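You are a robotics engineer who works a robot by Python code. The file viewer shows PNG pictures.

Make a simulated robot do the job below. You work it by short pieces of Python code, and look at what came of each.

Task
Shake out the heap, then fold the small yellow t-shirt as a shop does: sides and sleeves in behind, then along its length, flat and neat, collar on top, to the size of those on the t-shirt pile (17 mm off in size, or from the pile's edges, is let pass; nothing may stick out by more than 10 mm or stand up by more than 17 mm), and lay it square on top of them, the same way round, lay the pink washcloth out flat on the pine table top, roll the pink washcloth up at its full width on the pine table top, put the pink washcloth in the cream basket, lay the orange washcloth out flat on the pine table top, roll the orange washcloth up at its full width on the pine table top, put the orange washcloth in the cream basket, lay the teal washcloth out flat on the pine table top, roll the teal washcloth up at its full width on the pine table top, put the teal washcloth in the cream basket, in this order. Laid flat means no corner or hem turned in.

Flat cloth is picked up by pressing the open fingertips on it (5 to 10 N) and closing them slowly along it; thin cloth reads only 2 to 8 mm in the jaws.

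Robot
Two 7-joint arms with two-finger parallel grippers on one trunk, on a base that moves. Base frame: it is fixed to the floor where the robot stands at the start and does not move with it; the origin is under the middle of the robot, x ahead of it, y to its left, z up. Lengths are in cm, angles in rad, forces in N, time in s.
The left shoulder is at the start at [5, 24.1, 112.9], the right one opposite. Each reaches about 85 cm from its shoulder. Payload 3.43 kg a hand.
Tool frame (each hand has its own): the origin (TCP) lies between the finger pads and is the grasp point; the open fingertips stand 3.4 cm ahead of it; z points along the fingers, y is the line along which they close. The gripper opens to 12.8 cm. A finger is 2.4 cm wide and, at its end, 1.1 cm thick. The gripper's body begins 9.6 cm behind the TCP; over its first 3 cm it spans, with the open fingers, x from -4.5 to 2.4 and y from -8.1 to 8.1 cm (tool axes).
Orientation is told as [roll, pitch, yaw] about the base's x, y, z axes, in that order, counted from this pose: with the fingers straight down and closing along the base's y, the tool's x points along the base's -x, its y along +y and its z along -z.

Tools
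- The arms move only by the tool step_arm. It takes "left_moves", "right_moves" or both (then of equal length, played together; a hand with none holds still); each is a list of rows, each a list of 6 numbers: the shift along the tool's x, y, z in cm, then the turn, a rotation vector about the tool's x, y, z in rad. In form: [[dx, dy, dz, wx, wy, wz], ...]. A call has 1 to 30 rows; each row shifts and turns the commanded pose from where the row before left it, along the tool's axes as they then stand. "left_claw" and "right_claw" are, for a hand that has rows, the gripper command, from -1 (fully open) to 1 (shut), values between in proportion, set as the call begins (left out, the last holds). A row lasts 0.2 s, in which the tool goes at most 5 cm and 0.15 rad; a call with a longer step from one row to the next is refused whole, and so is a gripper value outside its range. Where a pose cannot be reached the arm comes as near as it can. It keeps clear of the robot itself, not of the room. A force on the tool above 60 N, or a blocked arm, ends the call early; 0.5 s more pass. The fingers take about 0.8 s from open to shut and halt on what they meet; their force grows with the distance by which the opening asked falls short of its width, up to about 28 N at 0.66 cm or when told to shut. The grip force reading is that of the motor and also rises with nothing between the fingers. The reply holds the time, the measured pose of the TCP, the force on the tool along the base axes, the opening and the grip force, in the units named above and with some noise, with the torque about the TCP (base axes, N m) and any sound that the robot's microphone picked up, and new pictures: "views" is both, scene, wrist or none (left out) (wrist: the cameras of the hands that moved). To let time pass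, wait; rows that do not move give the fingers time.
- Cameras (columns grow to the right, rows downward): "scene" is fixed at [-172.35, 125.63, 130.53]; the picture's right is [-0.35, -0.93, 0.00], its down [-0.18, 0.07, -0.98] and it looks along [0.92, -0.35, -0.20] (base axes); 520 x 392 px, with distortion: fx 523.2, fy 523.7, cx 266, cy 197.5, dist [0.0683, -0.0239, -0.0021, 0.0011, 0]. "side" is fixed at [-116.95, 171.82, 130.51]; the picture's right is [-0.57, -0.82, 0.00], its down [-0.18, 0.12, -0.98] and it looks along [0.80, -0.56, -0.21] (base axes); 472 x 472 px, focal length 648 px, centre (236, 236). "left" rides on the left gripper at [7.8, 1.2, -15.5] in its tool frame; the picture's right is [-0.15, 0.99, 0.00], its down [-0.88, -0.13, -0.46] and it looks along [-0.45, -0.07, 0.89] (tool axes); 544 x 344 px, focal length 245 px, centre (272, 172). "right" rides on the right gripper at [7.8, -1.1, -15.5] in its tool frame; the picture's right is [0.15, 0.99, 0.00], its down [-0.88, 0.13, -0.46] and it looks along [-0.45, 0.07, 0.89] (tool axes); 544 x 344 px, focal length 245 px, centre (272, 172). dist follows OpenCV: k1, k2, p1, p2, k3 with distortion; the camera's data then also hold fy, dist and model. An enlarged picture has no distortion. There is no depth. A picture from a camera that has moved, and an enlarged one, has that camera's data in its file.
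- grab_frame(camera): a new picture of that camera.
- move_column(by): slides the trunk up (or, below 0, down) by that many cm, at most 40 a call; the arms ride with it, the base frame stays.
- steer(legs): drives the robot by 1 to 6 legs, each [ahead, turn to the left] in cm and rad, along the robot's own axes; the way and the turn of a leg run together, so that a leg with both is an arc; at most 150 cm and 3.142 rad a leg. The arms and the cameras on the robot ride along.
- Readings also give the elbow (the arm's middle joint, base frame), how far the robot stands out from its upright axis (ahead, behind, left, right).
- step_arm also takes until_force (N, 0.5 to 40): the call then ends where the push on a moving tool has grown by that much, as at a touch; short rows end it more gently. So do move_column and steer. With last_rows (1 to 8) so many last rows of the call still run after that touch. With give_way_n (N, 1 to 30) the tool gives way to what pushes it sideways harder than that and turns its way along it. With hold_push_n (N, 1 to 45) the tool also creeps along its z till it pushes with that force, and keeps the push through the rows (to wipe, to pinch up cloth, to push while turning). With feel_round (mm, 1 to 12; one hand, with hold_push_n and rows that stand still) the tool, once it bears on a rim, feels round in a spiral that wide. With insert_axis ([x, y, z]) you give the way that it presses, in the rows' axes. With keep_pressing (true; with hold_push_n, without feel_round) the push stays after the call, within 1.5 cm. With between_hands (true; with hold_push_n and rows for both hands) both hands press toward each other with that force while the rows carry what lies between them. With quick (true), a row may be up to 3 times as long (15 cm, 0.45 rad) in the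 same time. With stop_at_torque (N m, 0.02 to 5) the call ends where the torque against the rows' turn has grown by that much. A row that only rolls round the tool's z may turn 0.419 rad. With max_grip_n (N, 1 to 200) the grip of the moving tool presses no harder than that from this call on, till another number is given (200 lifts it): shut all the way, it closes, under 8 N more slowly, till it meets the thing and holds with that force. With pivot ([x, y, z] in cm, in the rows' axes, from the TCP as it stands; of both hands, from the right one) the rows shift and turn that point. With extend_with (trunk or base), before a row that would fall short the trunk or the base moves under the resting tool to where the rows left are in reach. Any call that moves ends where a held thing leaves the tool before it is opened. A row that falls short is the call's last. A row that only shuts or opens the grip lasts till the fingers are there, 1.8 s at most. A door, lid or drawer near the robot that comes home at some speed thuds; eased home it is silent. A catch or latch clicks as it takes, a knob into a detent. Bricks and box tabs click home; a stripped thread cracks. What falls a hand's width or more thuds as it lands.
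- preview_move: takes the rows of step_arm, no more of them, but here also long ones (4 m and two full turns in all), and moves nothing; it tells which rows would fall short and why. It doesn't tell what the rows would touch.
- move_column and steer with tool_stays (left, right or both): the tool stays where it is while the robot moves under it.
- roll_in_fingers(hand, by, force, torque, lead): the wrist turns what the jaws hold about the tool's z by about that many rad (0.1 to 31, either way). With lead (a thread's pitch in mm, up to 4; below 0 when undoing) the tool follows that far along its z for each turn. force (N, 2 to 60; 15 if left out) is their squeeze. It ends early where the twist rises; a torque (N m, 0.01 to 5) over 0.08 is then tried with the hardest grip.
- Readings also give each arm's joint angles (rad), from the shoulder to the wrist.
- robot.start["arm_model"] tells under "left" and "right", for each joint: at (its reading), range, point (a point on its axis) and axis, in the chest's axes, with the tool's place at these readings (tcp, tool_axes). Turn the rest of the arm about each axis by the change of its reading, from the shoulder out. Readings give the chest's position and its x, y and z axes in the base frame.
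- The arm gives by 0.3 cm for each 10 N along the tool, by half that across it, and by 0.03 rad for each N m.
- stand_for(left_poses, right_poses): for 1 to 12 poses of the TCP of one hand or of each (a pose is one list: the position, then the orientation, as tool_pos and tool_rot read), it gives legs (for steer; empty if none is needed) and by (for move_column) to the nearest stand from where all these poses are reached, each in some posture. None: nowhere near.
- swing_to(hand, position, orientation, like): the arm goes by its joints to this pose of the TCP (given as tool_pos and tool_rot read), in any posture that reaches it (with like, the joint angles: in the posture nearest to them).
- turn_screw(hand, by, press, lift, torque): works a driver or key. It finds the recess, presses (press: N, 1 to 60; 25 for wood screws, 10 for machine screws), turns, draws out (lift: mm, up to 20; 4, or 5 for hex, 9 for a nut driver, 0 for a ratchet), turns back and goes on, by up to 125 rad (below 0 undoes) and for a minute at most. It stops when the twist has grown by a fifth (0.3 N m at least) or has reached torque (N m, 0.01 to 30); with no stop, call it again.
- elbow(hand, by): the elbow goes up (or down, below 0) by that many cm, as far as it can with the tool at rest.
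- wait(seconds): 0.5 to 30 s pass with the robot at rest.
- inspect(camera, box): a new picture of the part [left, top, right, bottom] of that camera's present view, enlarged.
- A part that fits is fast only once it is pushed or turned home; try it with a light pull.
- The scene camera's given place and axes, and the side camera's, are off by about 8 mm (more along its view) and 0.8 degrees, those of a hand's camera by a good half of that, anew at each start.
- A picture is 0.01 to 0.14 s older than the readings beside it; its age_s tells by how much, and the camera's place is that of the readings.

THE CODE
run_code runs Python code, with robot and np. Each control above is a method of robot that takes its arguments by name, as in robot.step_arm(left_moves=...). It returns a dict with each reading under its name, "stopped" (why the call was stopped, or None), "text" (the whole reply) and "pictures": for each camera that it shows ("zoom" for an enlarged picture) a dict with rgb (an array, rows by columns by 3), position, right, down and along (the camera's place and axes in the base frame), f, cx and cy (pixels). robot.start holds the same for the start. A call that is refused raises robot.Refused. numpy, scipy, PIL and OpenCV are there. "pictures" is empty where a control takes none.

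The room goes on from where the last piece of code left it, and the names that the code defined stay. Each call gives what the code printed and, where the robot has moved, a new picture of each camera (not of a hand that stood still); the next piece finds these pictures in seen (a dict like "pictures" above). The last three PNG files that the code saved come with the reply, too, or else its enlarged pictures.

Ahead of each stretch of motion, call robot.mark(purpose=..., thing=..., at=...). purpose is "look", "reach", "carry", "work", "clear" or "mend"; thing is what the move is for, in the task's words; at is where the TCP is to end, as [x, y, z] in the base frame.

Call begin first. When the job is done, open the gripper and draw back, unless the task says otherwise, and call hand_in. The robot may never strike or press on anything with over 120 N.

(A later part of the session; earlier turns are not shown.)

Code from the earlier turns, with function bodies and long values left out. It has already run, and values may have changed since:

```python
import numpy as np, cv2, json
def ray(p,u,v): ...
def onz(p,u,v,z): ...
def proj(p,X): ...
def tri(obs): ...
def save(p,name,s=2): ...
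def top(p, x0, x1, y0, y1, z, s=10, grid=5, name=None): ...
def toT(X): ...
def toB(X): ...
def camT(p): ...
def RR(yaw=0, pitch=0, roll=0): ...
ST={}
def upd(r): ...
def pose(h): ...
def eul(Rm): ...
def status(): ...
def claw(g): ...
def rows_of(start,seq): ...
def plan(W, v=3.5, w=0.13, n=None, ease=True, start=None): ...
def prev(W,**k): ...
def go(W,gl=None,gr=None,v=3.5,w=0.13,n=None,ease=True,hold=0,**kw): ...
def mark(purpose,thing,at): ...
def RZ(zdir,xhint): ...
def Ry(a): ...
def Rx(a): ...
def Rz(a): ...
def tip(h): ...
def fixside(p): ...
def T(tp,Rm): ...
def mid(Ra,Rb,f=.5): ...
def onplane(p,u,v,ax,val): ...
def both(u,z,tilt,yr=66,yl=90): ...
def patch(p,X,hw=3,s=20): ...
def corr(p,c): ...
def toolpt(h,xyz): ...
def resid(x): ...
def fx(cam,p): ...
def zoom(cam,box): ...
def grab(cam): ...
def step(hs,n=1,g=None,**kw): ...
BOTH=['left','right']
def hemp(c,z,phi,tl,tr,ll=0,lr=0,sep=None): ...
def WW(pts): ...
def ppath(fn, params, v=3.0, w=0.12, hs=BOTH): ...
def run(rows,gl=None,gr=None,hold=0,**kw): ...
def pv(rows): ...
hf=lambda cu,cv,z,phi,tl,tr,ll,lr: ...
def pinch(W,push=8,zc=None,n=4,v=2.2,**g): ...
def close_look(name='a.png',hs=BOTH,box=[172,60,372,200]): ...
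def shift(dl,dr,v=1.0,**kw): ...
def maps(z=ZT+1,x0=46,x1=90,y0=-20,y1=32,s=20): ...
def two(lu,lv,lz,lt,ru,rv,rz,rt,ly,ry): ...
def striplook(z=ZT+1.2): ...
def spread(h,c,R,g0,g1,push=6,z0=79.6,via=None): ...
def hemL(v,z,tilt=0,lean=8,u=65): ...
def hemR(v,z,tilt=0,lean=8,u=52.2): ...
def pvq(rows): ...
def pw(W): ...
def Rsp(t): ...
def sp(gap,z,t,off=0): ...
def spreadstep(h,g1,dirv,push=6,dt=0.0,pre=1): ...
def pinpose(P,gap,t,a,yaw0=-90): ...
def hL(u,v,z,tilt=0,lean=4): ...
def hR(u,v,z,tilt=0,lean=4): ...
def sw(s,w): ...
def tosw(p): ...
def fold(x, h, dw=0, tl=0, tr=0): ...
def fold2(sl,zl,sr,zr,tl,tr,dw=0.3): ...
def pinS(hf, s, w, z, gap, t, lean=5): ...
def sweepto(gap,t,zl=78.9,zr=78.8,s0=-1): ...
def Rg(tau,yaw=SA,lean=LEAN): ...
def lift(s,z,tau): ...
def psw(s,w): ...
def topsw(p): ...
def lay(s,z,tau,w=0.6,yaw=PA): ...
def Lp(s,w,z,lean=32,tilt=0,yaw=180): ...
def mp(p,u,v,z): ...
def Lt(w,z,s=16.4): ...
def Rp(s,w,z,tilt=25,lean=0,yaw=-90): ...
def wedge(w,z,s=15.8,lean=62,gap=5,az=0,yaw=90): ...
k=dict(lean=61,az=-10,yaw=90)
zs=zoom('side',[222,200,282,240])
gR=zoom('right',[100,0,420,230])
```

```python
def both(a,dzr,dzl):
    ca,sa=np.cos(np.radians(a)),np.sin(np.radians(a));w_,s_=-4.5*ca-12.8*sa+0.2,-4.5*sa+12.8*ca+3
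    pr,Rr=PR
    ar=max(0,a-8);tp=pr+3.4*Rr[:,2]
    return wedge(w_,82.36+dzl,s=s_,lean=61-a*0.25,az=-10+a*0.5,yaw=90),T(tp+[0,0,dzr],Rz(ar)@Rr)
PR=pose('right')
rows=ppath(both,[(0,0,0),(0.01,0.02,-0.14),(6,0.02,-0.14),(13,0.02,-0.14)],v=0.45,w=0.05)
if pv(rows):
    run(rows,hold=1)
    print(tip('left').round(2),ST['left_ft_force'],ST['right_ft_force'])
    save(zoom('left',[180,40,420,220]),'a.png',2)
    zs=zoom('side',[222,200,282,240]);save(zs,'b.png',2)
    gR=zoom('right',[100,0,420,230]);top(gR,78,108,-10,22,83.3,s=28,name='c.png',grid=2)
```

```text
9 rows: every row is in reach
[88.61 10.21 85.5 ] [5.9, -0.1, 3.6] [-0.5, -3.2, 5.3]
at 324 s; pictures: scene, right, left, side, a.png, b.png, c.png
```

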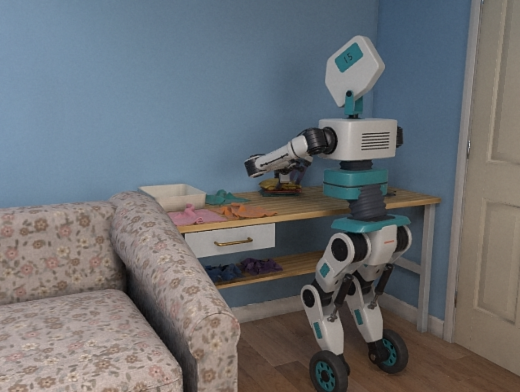

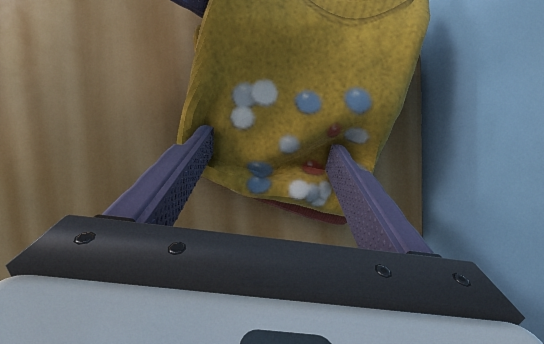

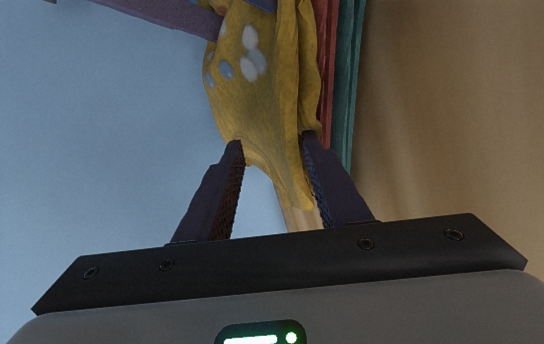

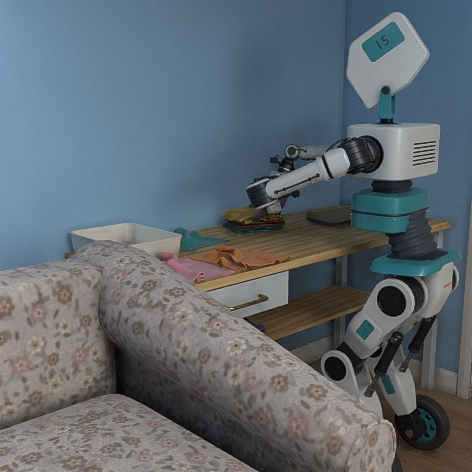

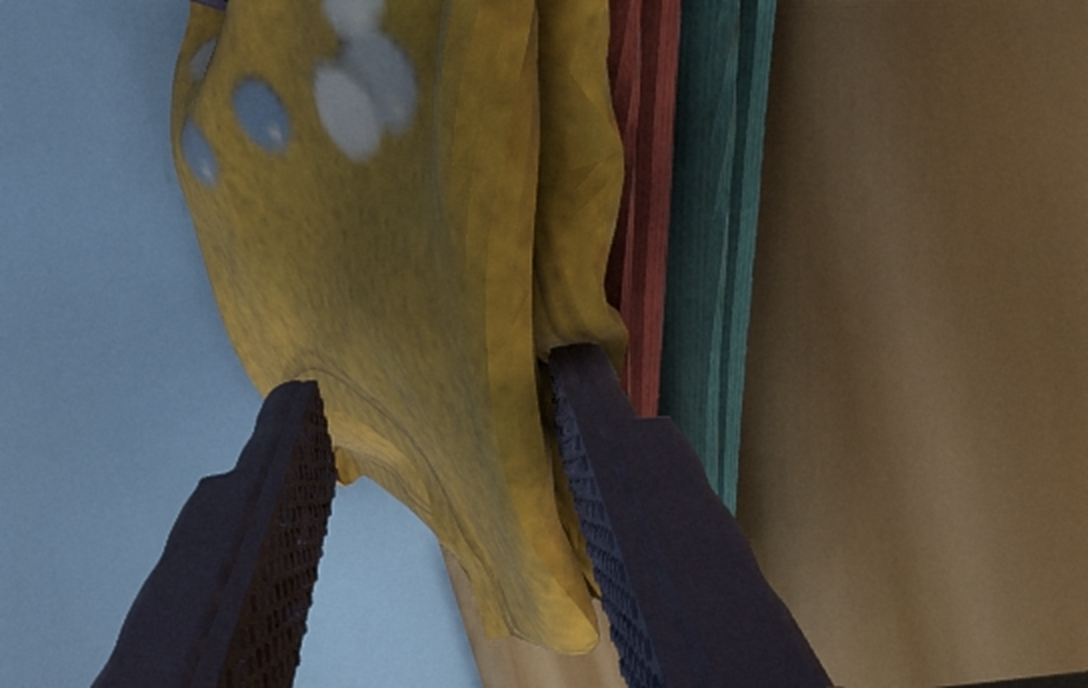

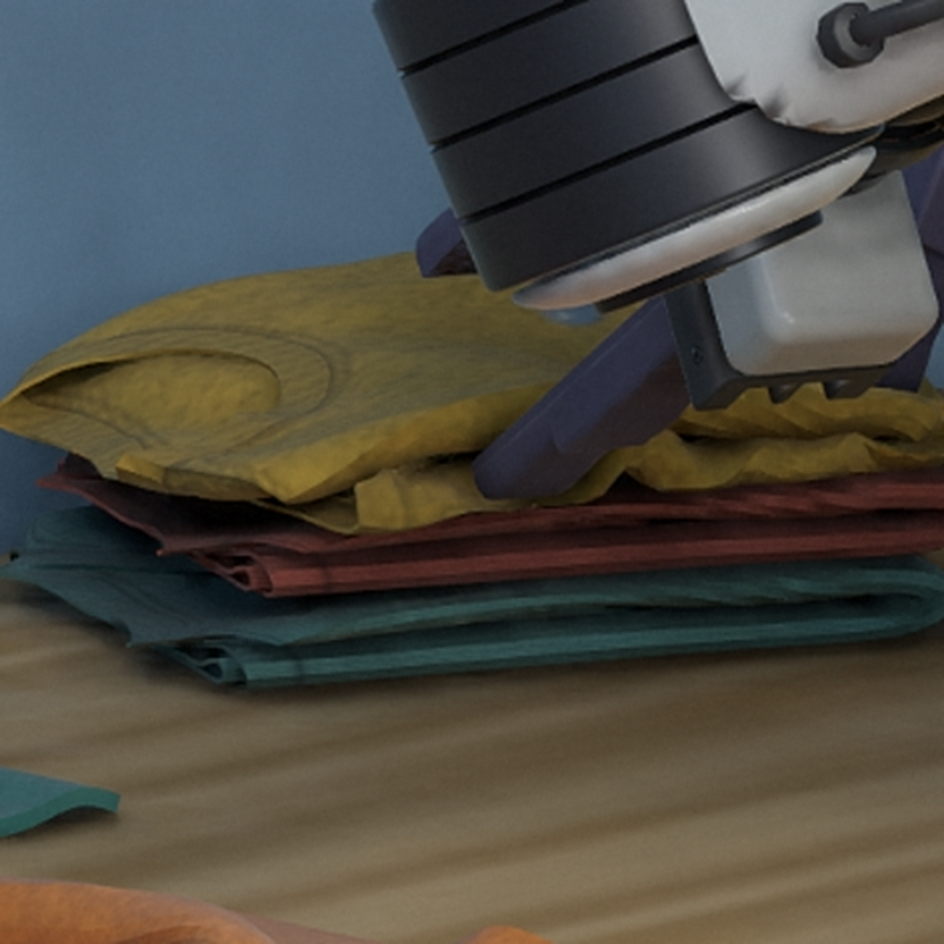

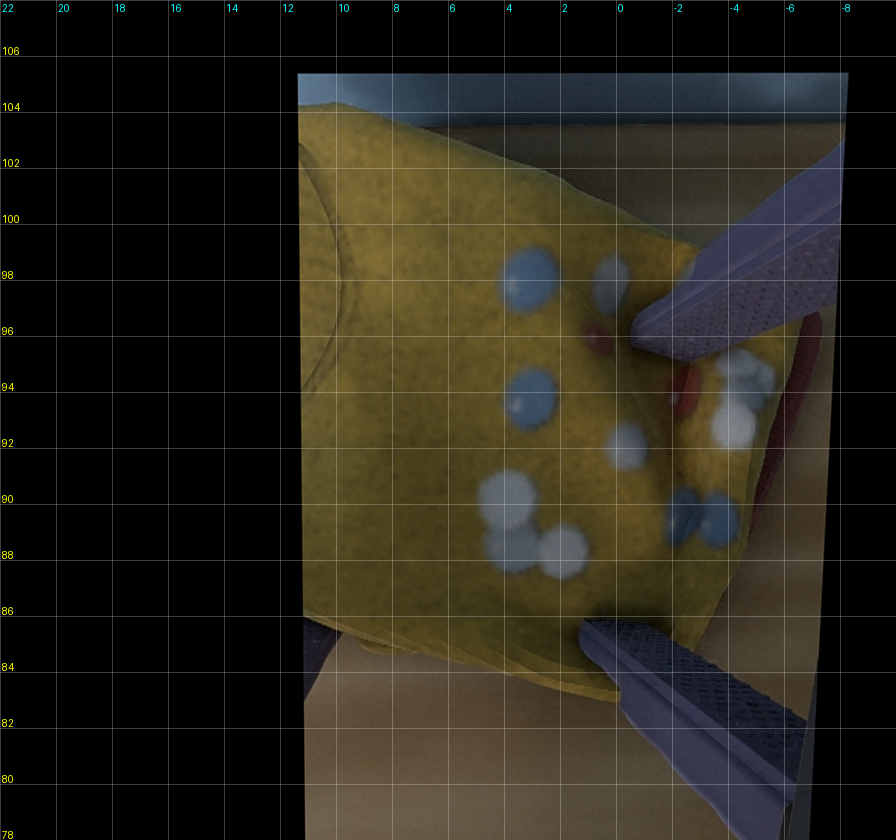

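```python
rows=ppath(both,[(13,0.02,-0.14),(6,0,-0.06),(0,-0.03,-0.02),(-1,-0.03,-0.02)],v=0.6,w=0.05)
if pv(rows):
    run(rows)
    print(tip('left').round(2),ST['left_ft_force'],ST['right_ft_force'])
    k2=dict(lean=61,az=-10,yaw=90,s=15.9)
    run(plan({'left':[wedge(-4.2,83.0,**k2),wedge(-6.2,83.35,**k2),wedge(-9.5,83.4,**k2),wedge(-12,84.5,**k2)]},v=0.9))
    save(zoom('left',[150,20,420,220]),'a.png',2)
    zs=zoom('side',[222,200,282,240]);save(zs,'b.png',2)
    gR=zoom('right',[100,0,420,230]);top(gR,78,108,-10,22,83.3,s=28,name='c.png',grid=2)
```

```text
7 rows: every row is in reach
[90.87 10.43 85.56] [-4.9, -3.3, 6.7] [1.7, -0.2, 3.2]
at 329 s; pictures: scene, right, left, side, a.png, b.png, c.png
```

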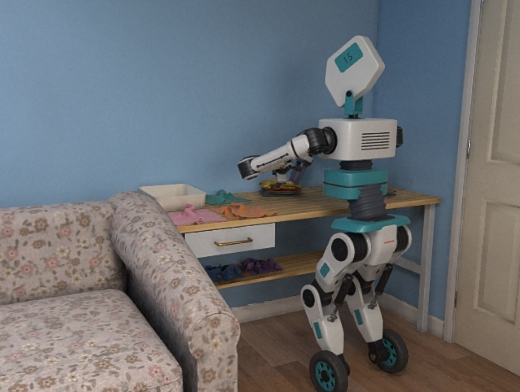

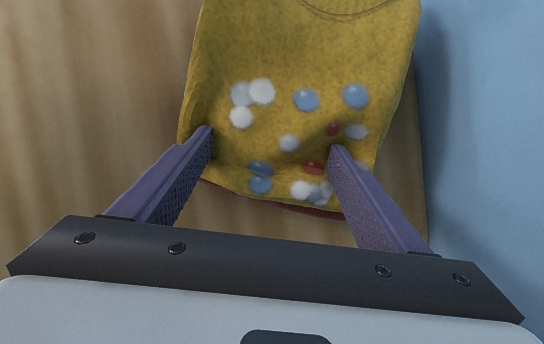

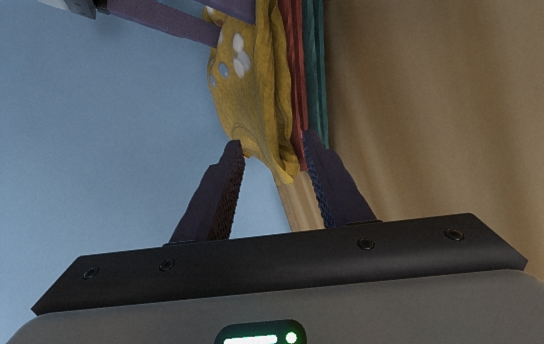

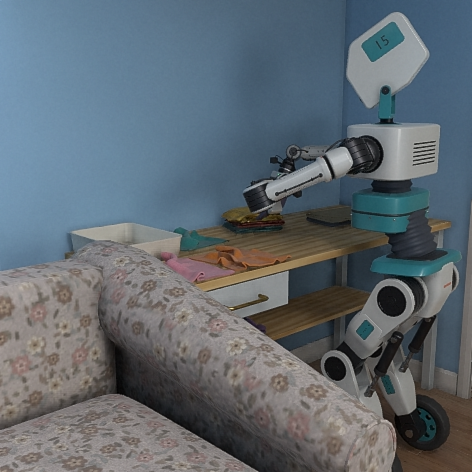

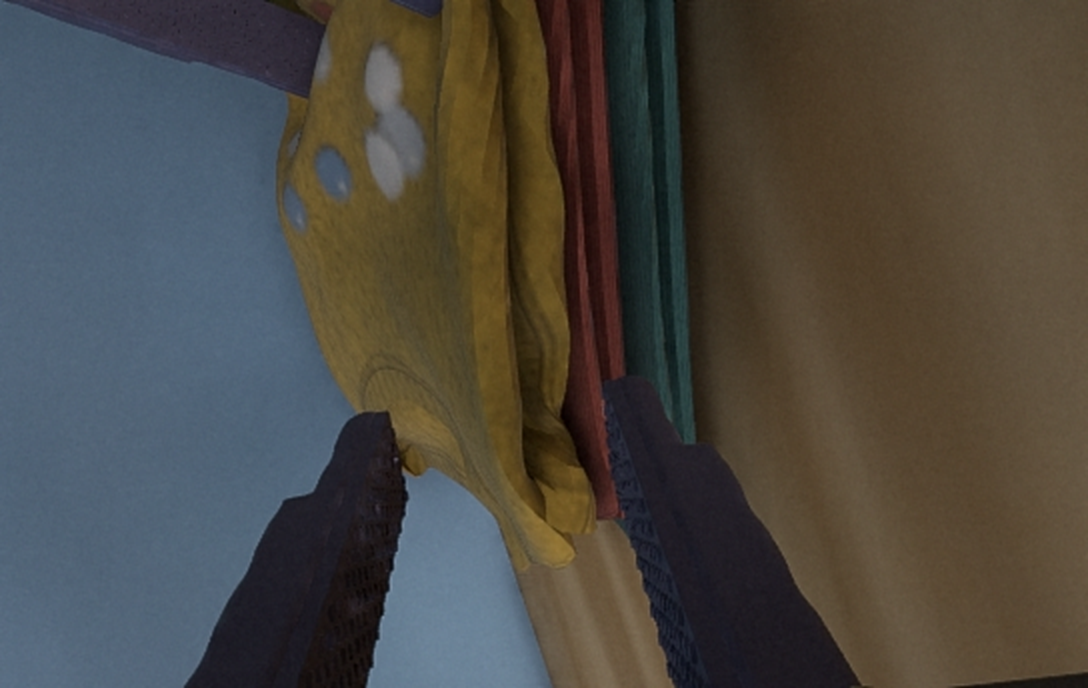

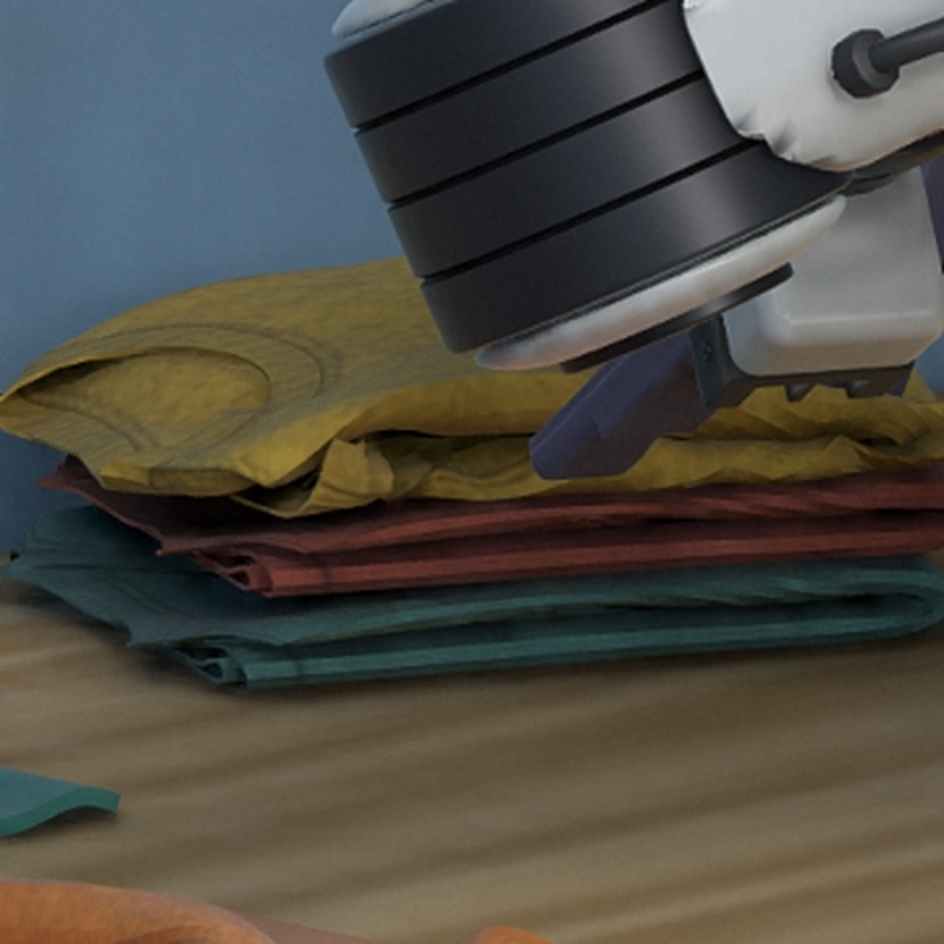

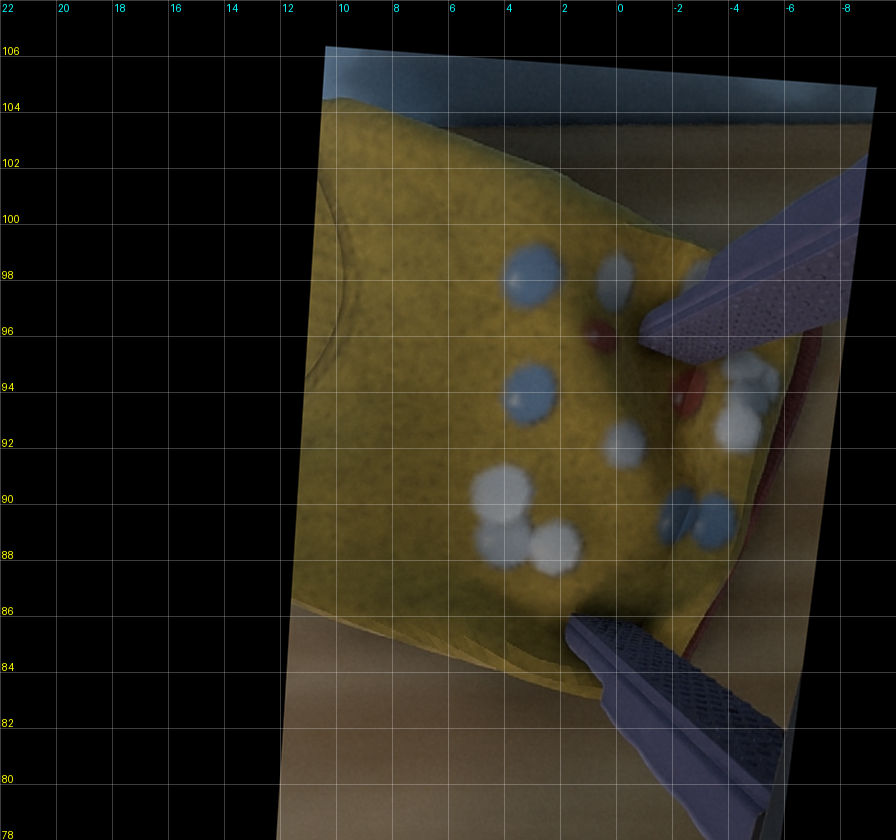

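```python
mark('mend','t-shirt pile',[92,6,93])
pr,Rr=pose('right')
RL=RZ([0.47,-0.42,-0.78],[0.85,-0.05,0.52])
W={'right':[(pr+[0,0,3.5],Rr),T([89,-7,89],Rz(-20)@Rx(27)@RR(-90))],
   'left':[T([82,17,92],Rz(-20)@Ry(-48)@RR(125)),T([95,19,91],RL)]}
rows=plan(W,v=2.2,w=0.145)
if pv(rows):
    run(rows,gl=12.8,gr=11,max_grip_n=200);status()
    gA=zoom('left',[100,0,460,230]);top(gA,78,108,-12,26,82.5,s=26,name='a.png',grid=2)
    gR=zoom('right',[100,0,460,230]);top(gR,78,108,-12,26,82.5,s=26,name='b.png',grid=2)
    zs=zoom('side',[215,195,295,240]);save(zs,'c.png',2)
    print(gA['position'],gR['position'])
```

```text
15 rows: every row is in reach
left p [93.41 20.27 93.71] ypr [176.4  32.2  23. ] gap 12.79 gf 0.1 F [-0.2  0.3 -1.1] q [1.232, 0.304, -0.852, 1.023, -1.95, 1.244, 0.18] elb [ 55.  39. 104.]
right p [88.46 -8.42 91.84] ypr [-110.1   26.8   -0.1] gap 11.0 gf 0.0 F [ 0.6 -0.9  0. ] q [1.522, 0.738, -1.487, 1.311, -1.379, 1.206, -0.548] elb [ 61. -36. 112.]
t 332.0 stopped None chest [ 25.76   2.53 112.83]
[ 92.28  25.61 110.2 ] [ 87.41  -8.24 108.96]
at 332 s; pictures: scene, right, left, side, a.png, b.png, c.png
```

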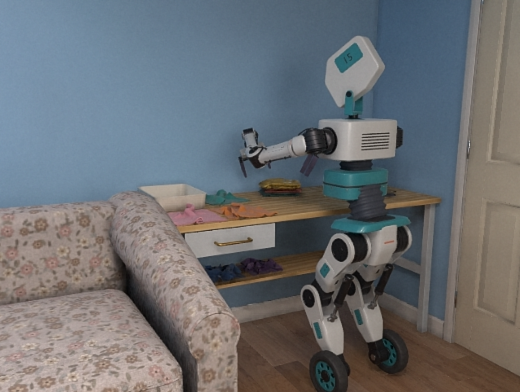

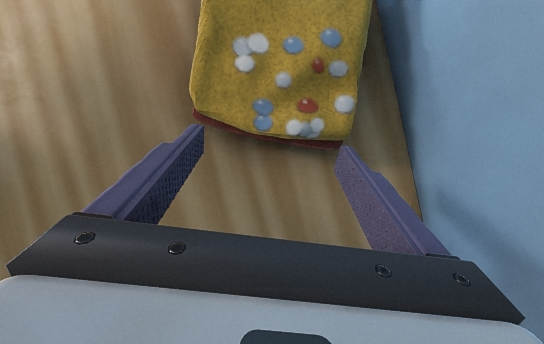

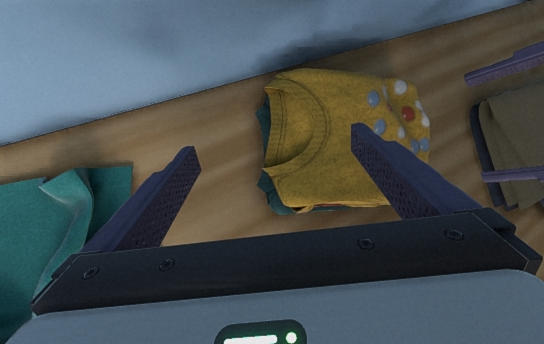

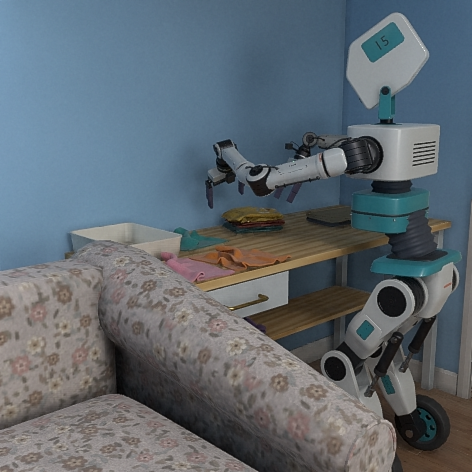

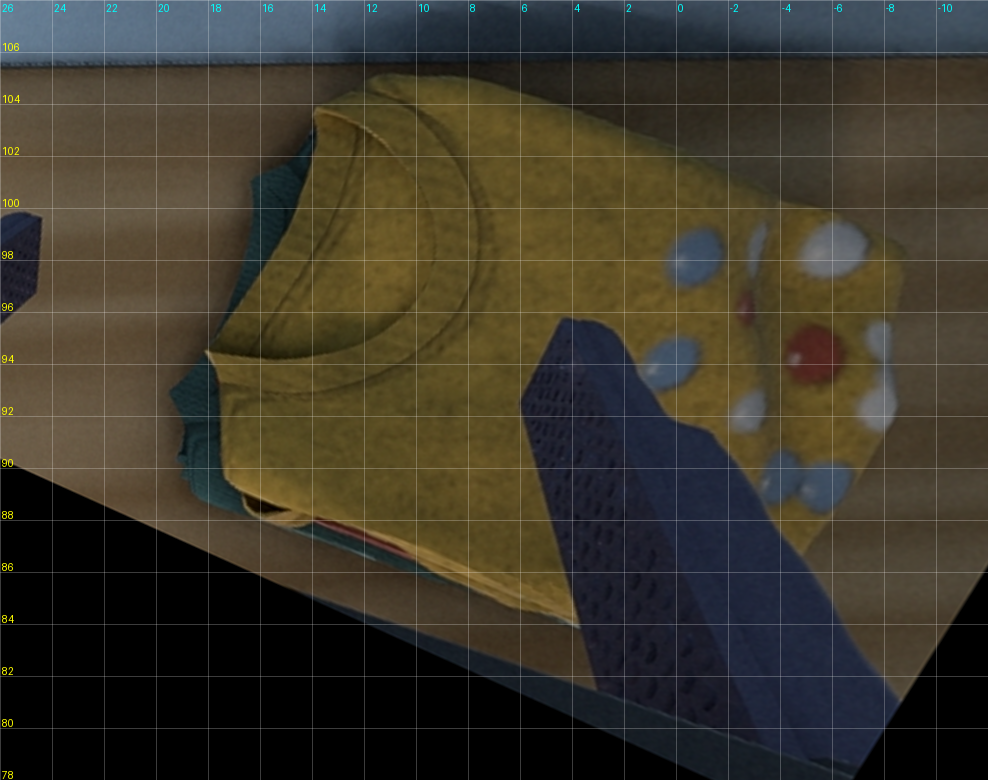

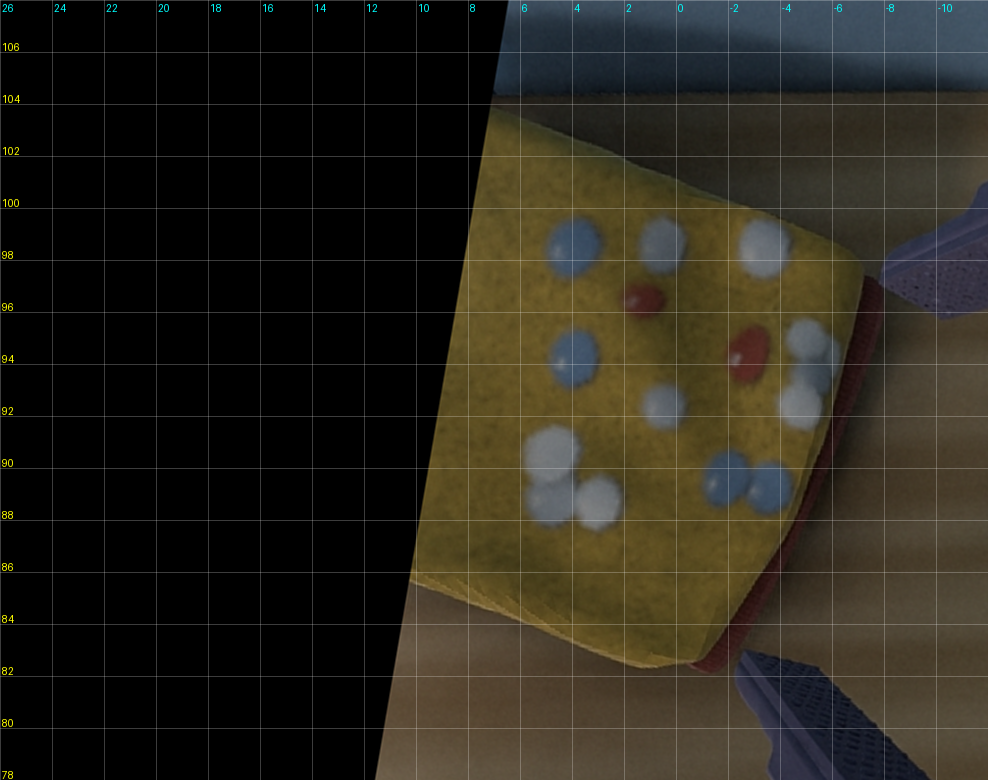

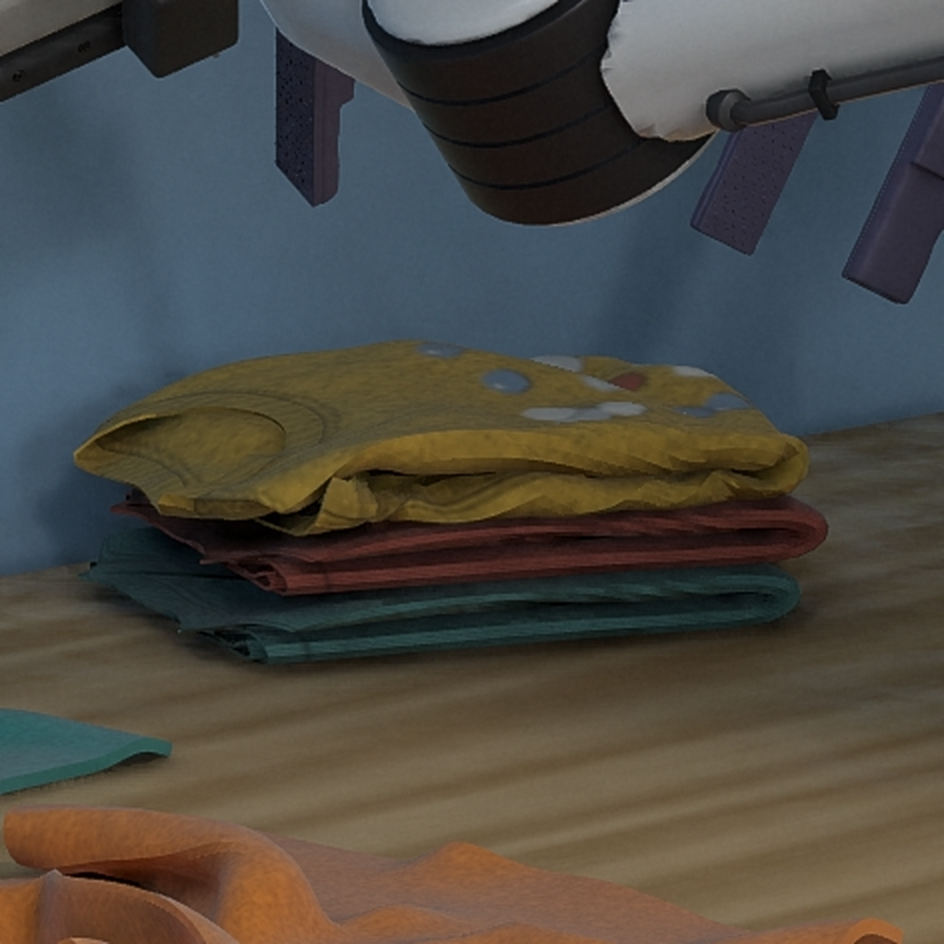

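```python
PA=-19.8;pes=np.array([-np.sin(np.radians(PA)),np.cos(np.radians(PA))]);pew=np.array([pes[1],-pes[0]]);P0=np.array([90.05,-5.2])
E3=np.r_[pes,0]
RL=RZ([0.52,-0.56,-0.64],[0.8,0.05,0.6])
cs=[a_*1.2*RL[:,0]+b_*1.15*RL[:,1] for a_ in(-1,1) for b_ in(-1,1)]
for c_ in cs: print(round(c_@E3,2),round(c_[2],2))
cf=min(cs,key=lambda c_:c_@E3)
def Lc(s,z,w=0.3): return T(np.r_[psw(s,w),z]-cf,RL)
def Rc(s,z): return T([*psw(s-1.09,0),z-0.5],Rz(PA)@Rx(25)@RR(-90))
W={'right':[Rc(-1.5,85),Rc(-1.2,81.6),Rc(-0.25,81.1)],'left':[Lc(25.5,87),Lc(25.3,82.5),Lc(24.2,81.3)]}
rows=plan(W,v=1.6)
pv(rows)
```

```text
0.63 -1.27
-1.39 -0.18
1.39 0.18
-0.63 1.27
10 rows: every row is in reach
at 332 s; pictures: scene, side
```

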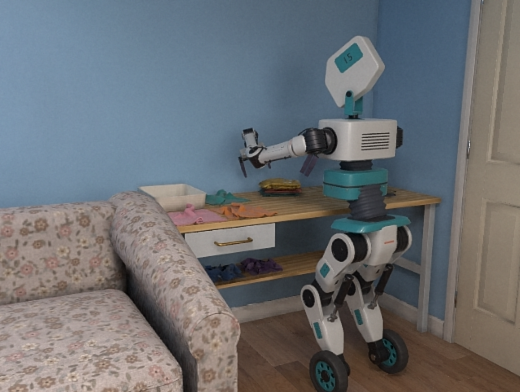

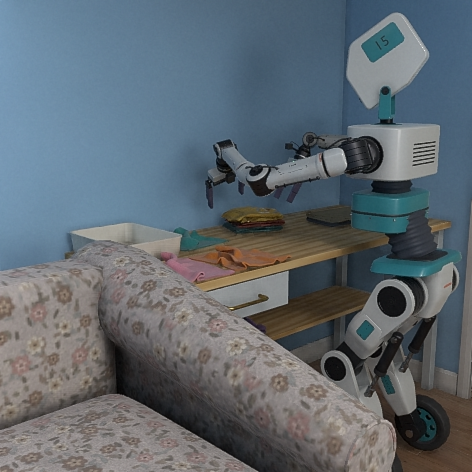

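```python
run(rows,gl=0.05,gr=8,max_grip_n=200,hold=2)
F0={h:np.array(ST[h+'_ft_force']) for h in BOTH};print(F0,ST['left_finger_gap'])
r=run(plan({'left':[Lc(20.6,81.3)]},n=9,ease=False),until_force=5)
step(BOTH,3)
print(topsw(tip('left')+cf),{h:(np.array(ST[h+'_ft_force'])-F0[h]).round(1) for h in BOTH})
zs=zoom('side',[205,195,305,245]);save(zs,'c.png',2)
close_look('a.png',box=[130,20,430,220])
```

```text
{'left': array([0.1, 0.3, 0. ]), 'right': array([ 0.4, -2.1,  1.5])} 0.0
STOP stopped in row 8 (left hand): the force on the tool changed by as much as was asked; the commanded pose now lies on the row's line, as far along as the tool got
["stopped in row 8 (left hand): the force on the tool changed by as much as was asked; the commanded pose now lies on the row's line, as far along as the tool got"]
[21.95  0.28] {'left': array([-0.5,  0. , -0.2]), 'right': array([-0.5,  1.1,  0.2])}
at 338 s; pictures: scene, right, left, side, c.png, a.png
```

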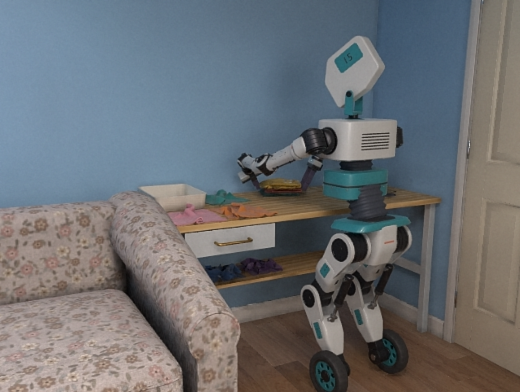

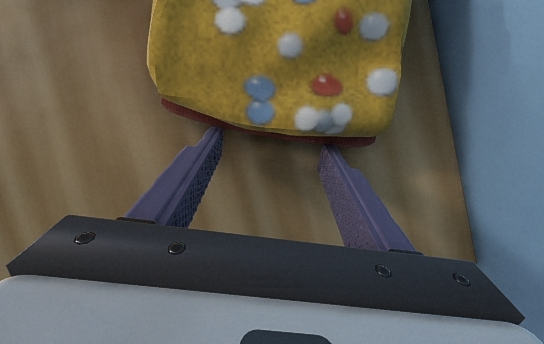

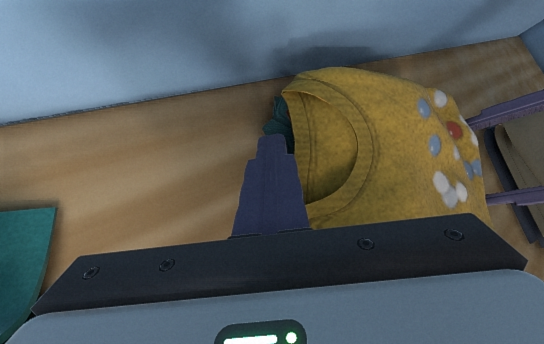

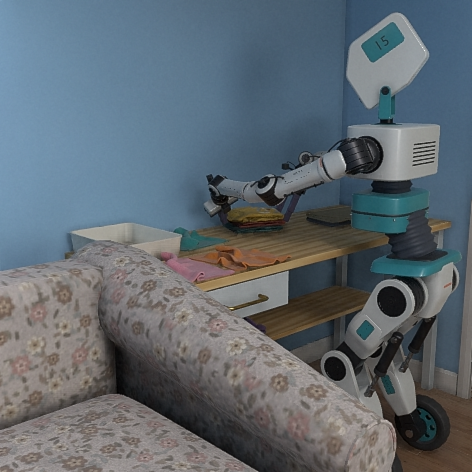

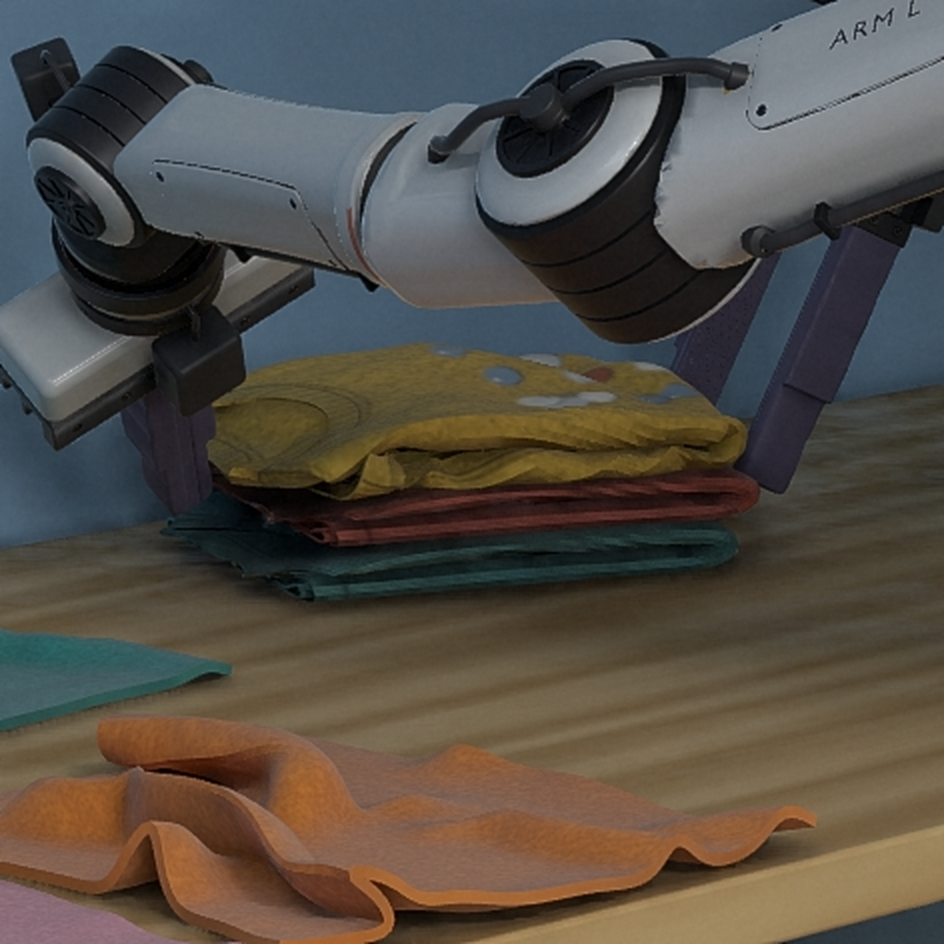

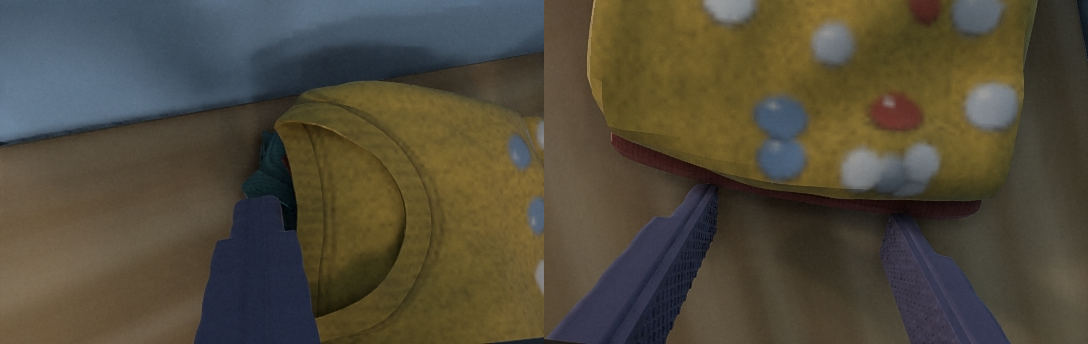

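```python
shift(-0.25*E3,None,v=1,hold=3)
print(topsw(tip('left')+cf),{h:(np.array(ST[h+'_ft_force'])-F0[h]).round(1) for h in BOTH})
```

```text
[21.71  0.28] {'left': array([-0.2,  1.4, -0.3]), 'right': array([-0.7,  1.3,  0.2])}
at 339 s; pictures: scene, side
```

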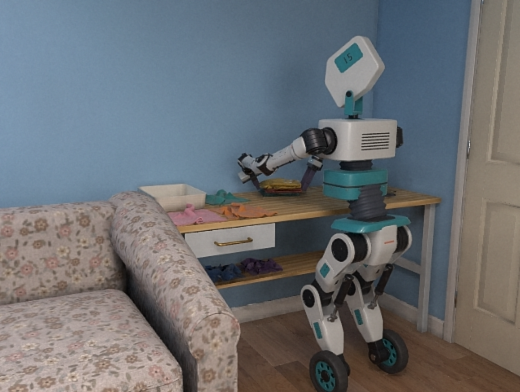

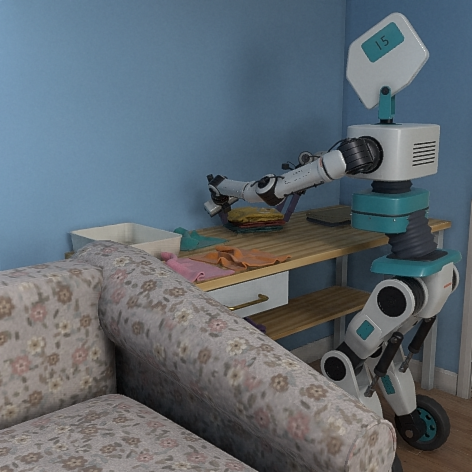

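```python
for i in range(5):
    shift(-0.25*E3,None,v=1,hold=2)
    dl=np.array(ST['left_ft_force'])-F0['left'];dr_=np.array(ST['right_ft_force'])-F0['right']
    print(topsw(tip('left')+cf).round(2),dl.round(1),dr_.round(1))
    if dl[1]>3.5 and dr_[1]<-1.2: break
zs=zoom('side',[205,195,305,245]);save(zs,'c.png',2)
close_look('a.png',box=[130,20,430,220])
```

```text
[21.52  0.29] [-0.1  3.9 -1.1] [-0.4  0.6  0.5]
[21.31  0.28] [-0.5  4.   0.1] [-1.3  0.3  0.4]
[21.06  0.25] [ 0.3  2.1 -0.9] [-0.2  0.   0.8]
[20.8   0.28] [0.3 2.6 0.2] [-1.  -0.4 -0.2]
[20.56  0.28] [-0.1  1.9 -1.2] [-0.4 -0.9 -0.4]
at 344 s; pictures: scene, left, side, c.png, a.png
```

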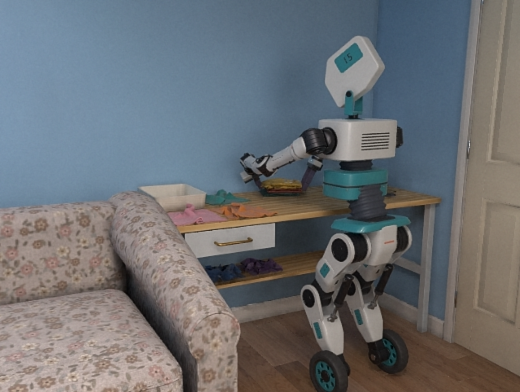

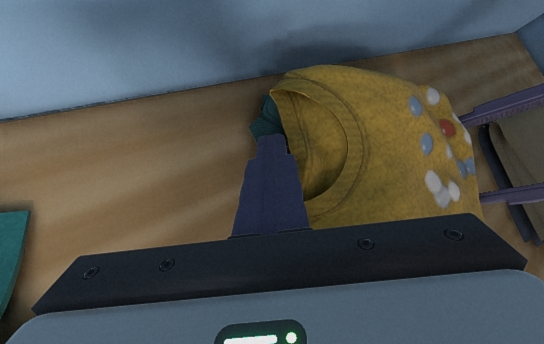

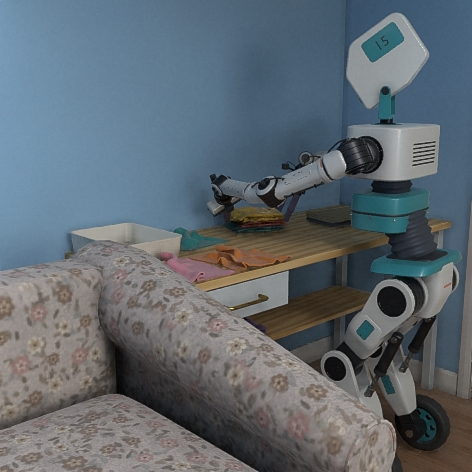

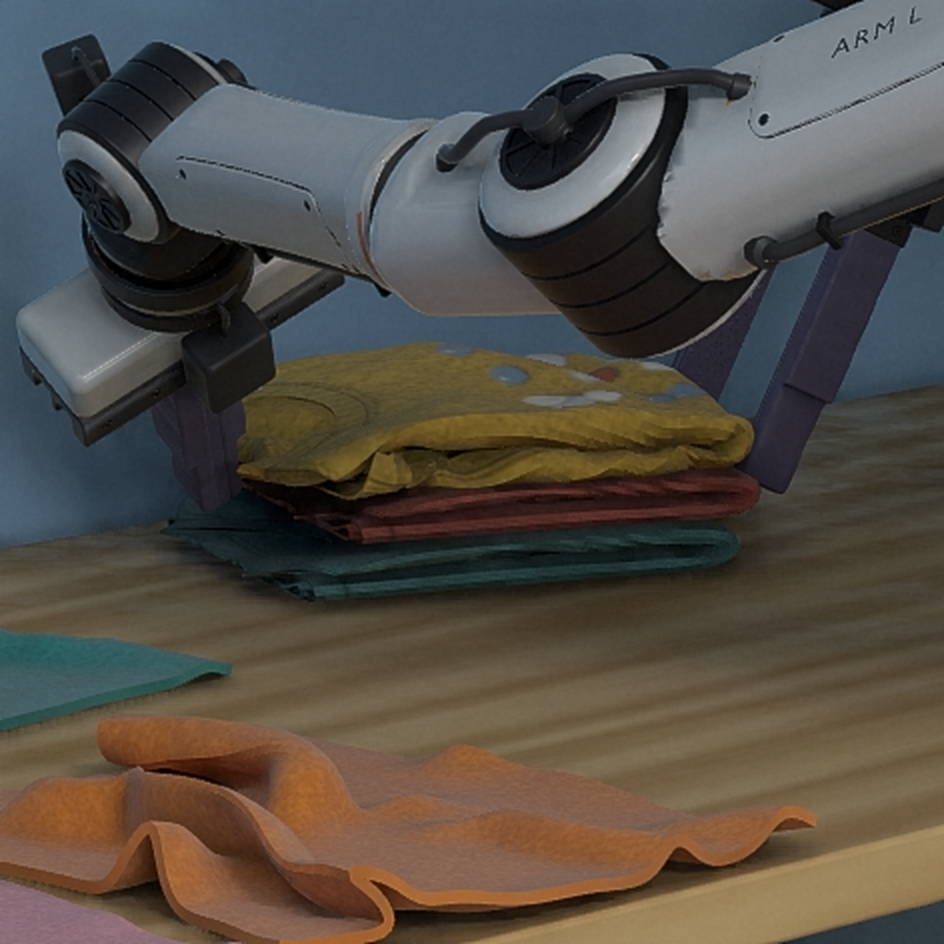

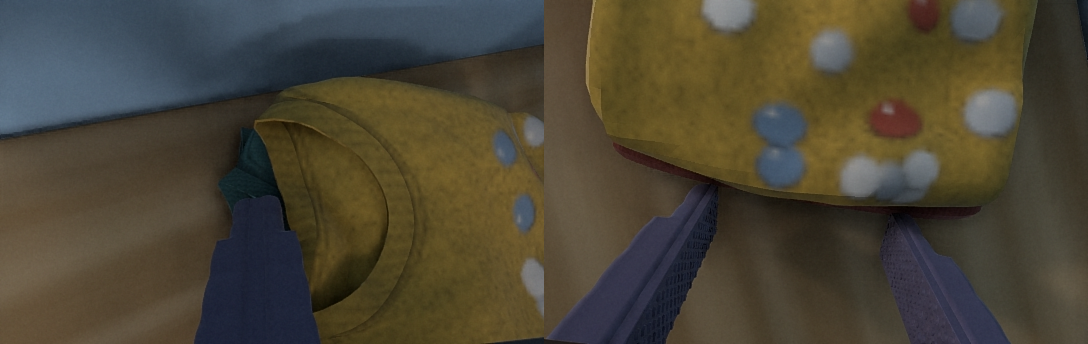

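```python
PS={h:pose(h) for h in BOTH};C0=np.r_[P0,0]
def swing(f):
    Q=Rz(13*f);o={}
    for h in BOTH:
        p_,R_=PS[h];tp=p_+3.4*R_[:,2]
        o[h]=T(C0+Q@(tp-C0)+f*np.array([0.55,0.75,0]),(Q if h=='right' else Rz(6*f))@R_)
    return o
rows=ppath(swing,[(0,),(0.5,)],v=0.5,w=0.04)
if pv(rows):
    run(rows);print({h:(np.array(ST[h+'_ft_force'])-F0[h]).round(1) for h in BOTH})
    zs=zoom('side',[205,195,305,245]);save(zs,'c.png',2)
    close_look('a.png',box=[130,20,430,220])
```

```text
7 rows: every row is in reach
{'left': array([1.2, 0.7, 0. ]), 'right': array([-0.4,  0.6,  0.1])}
at 346 s; pictures: scene, right, left, side, c.png, a.png
```

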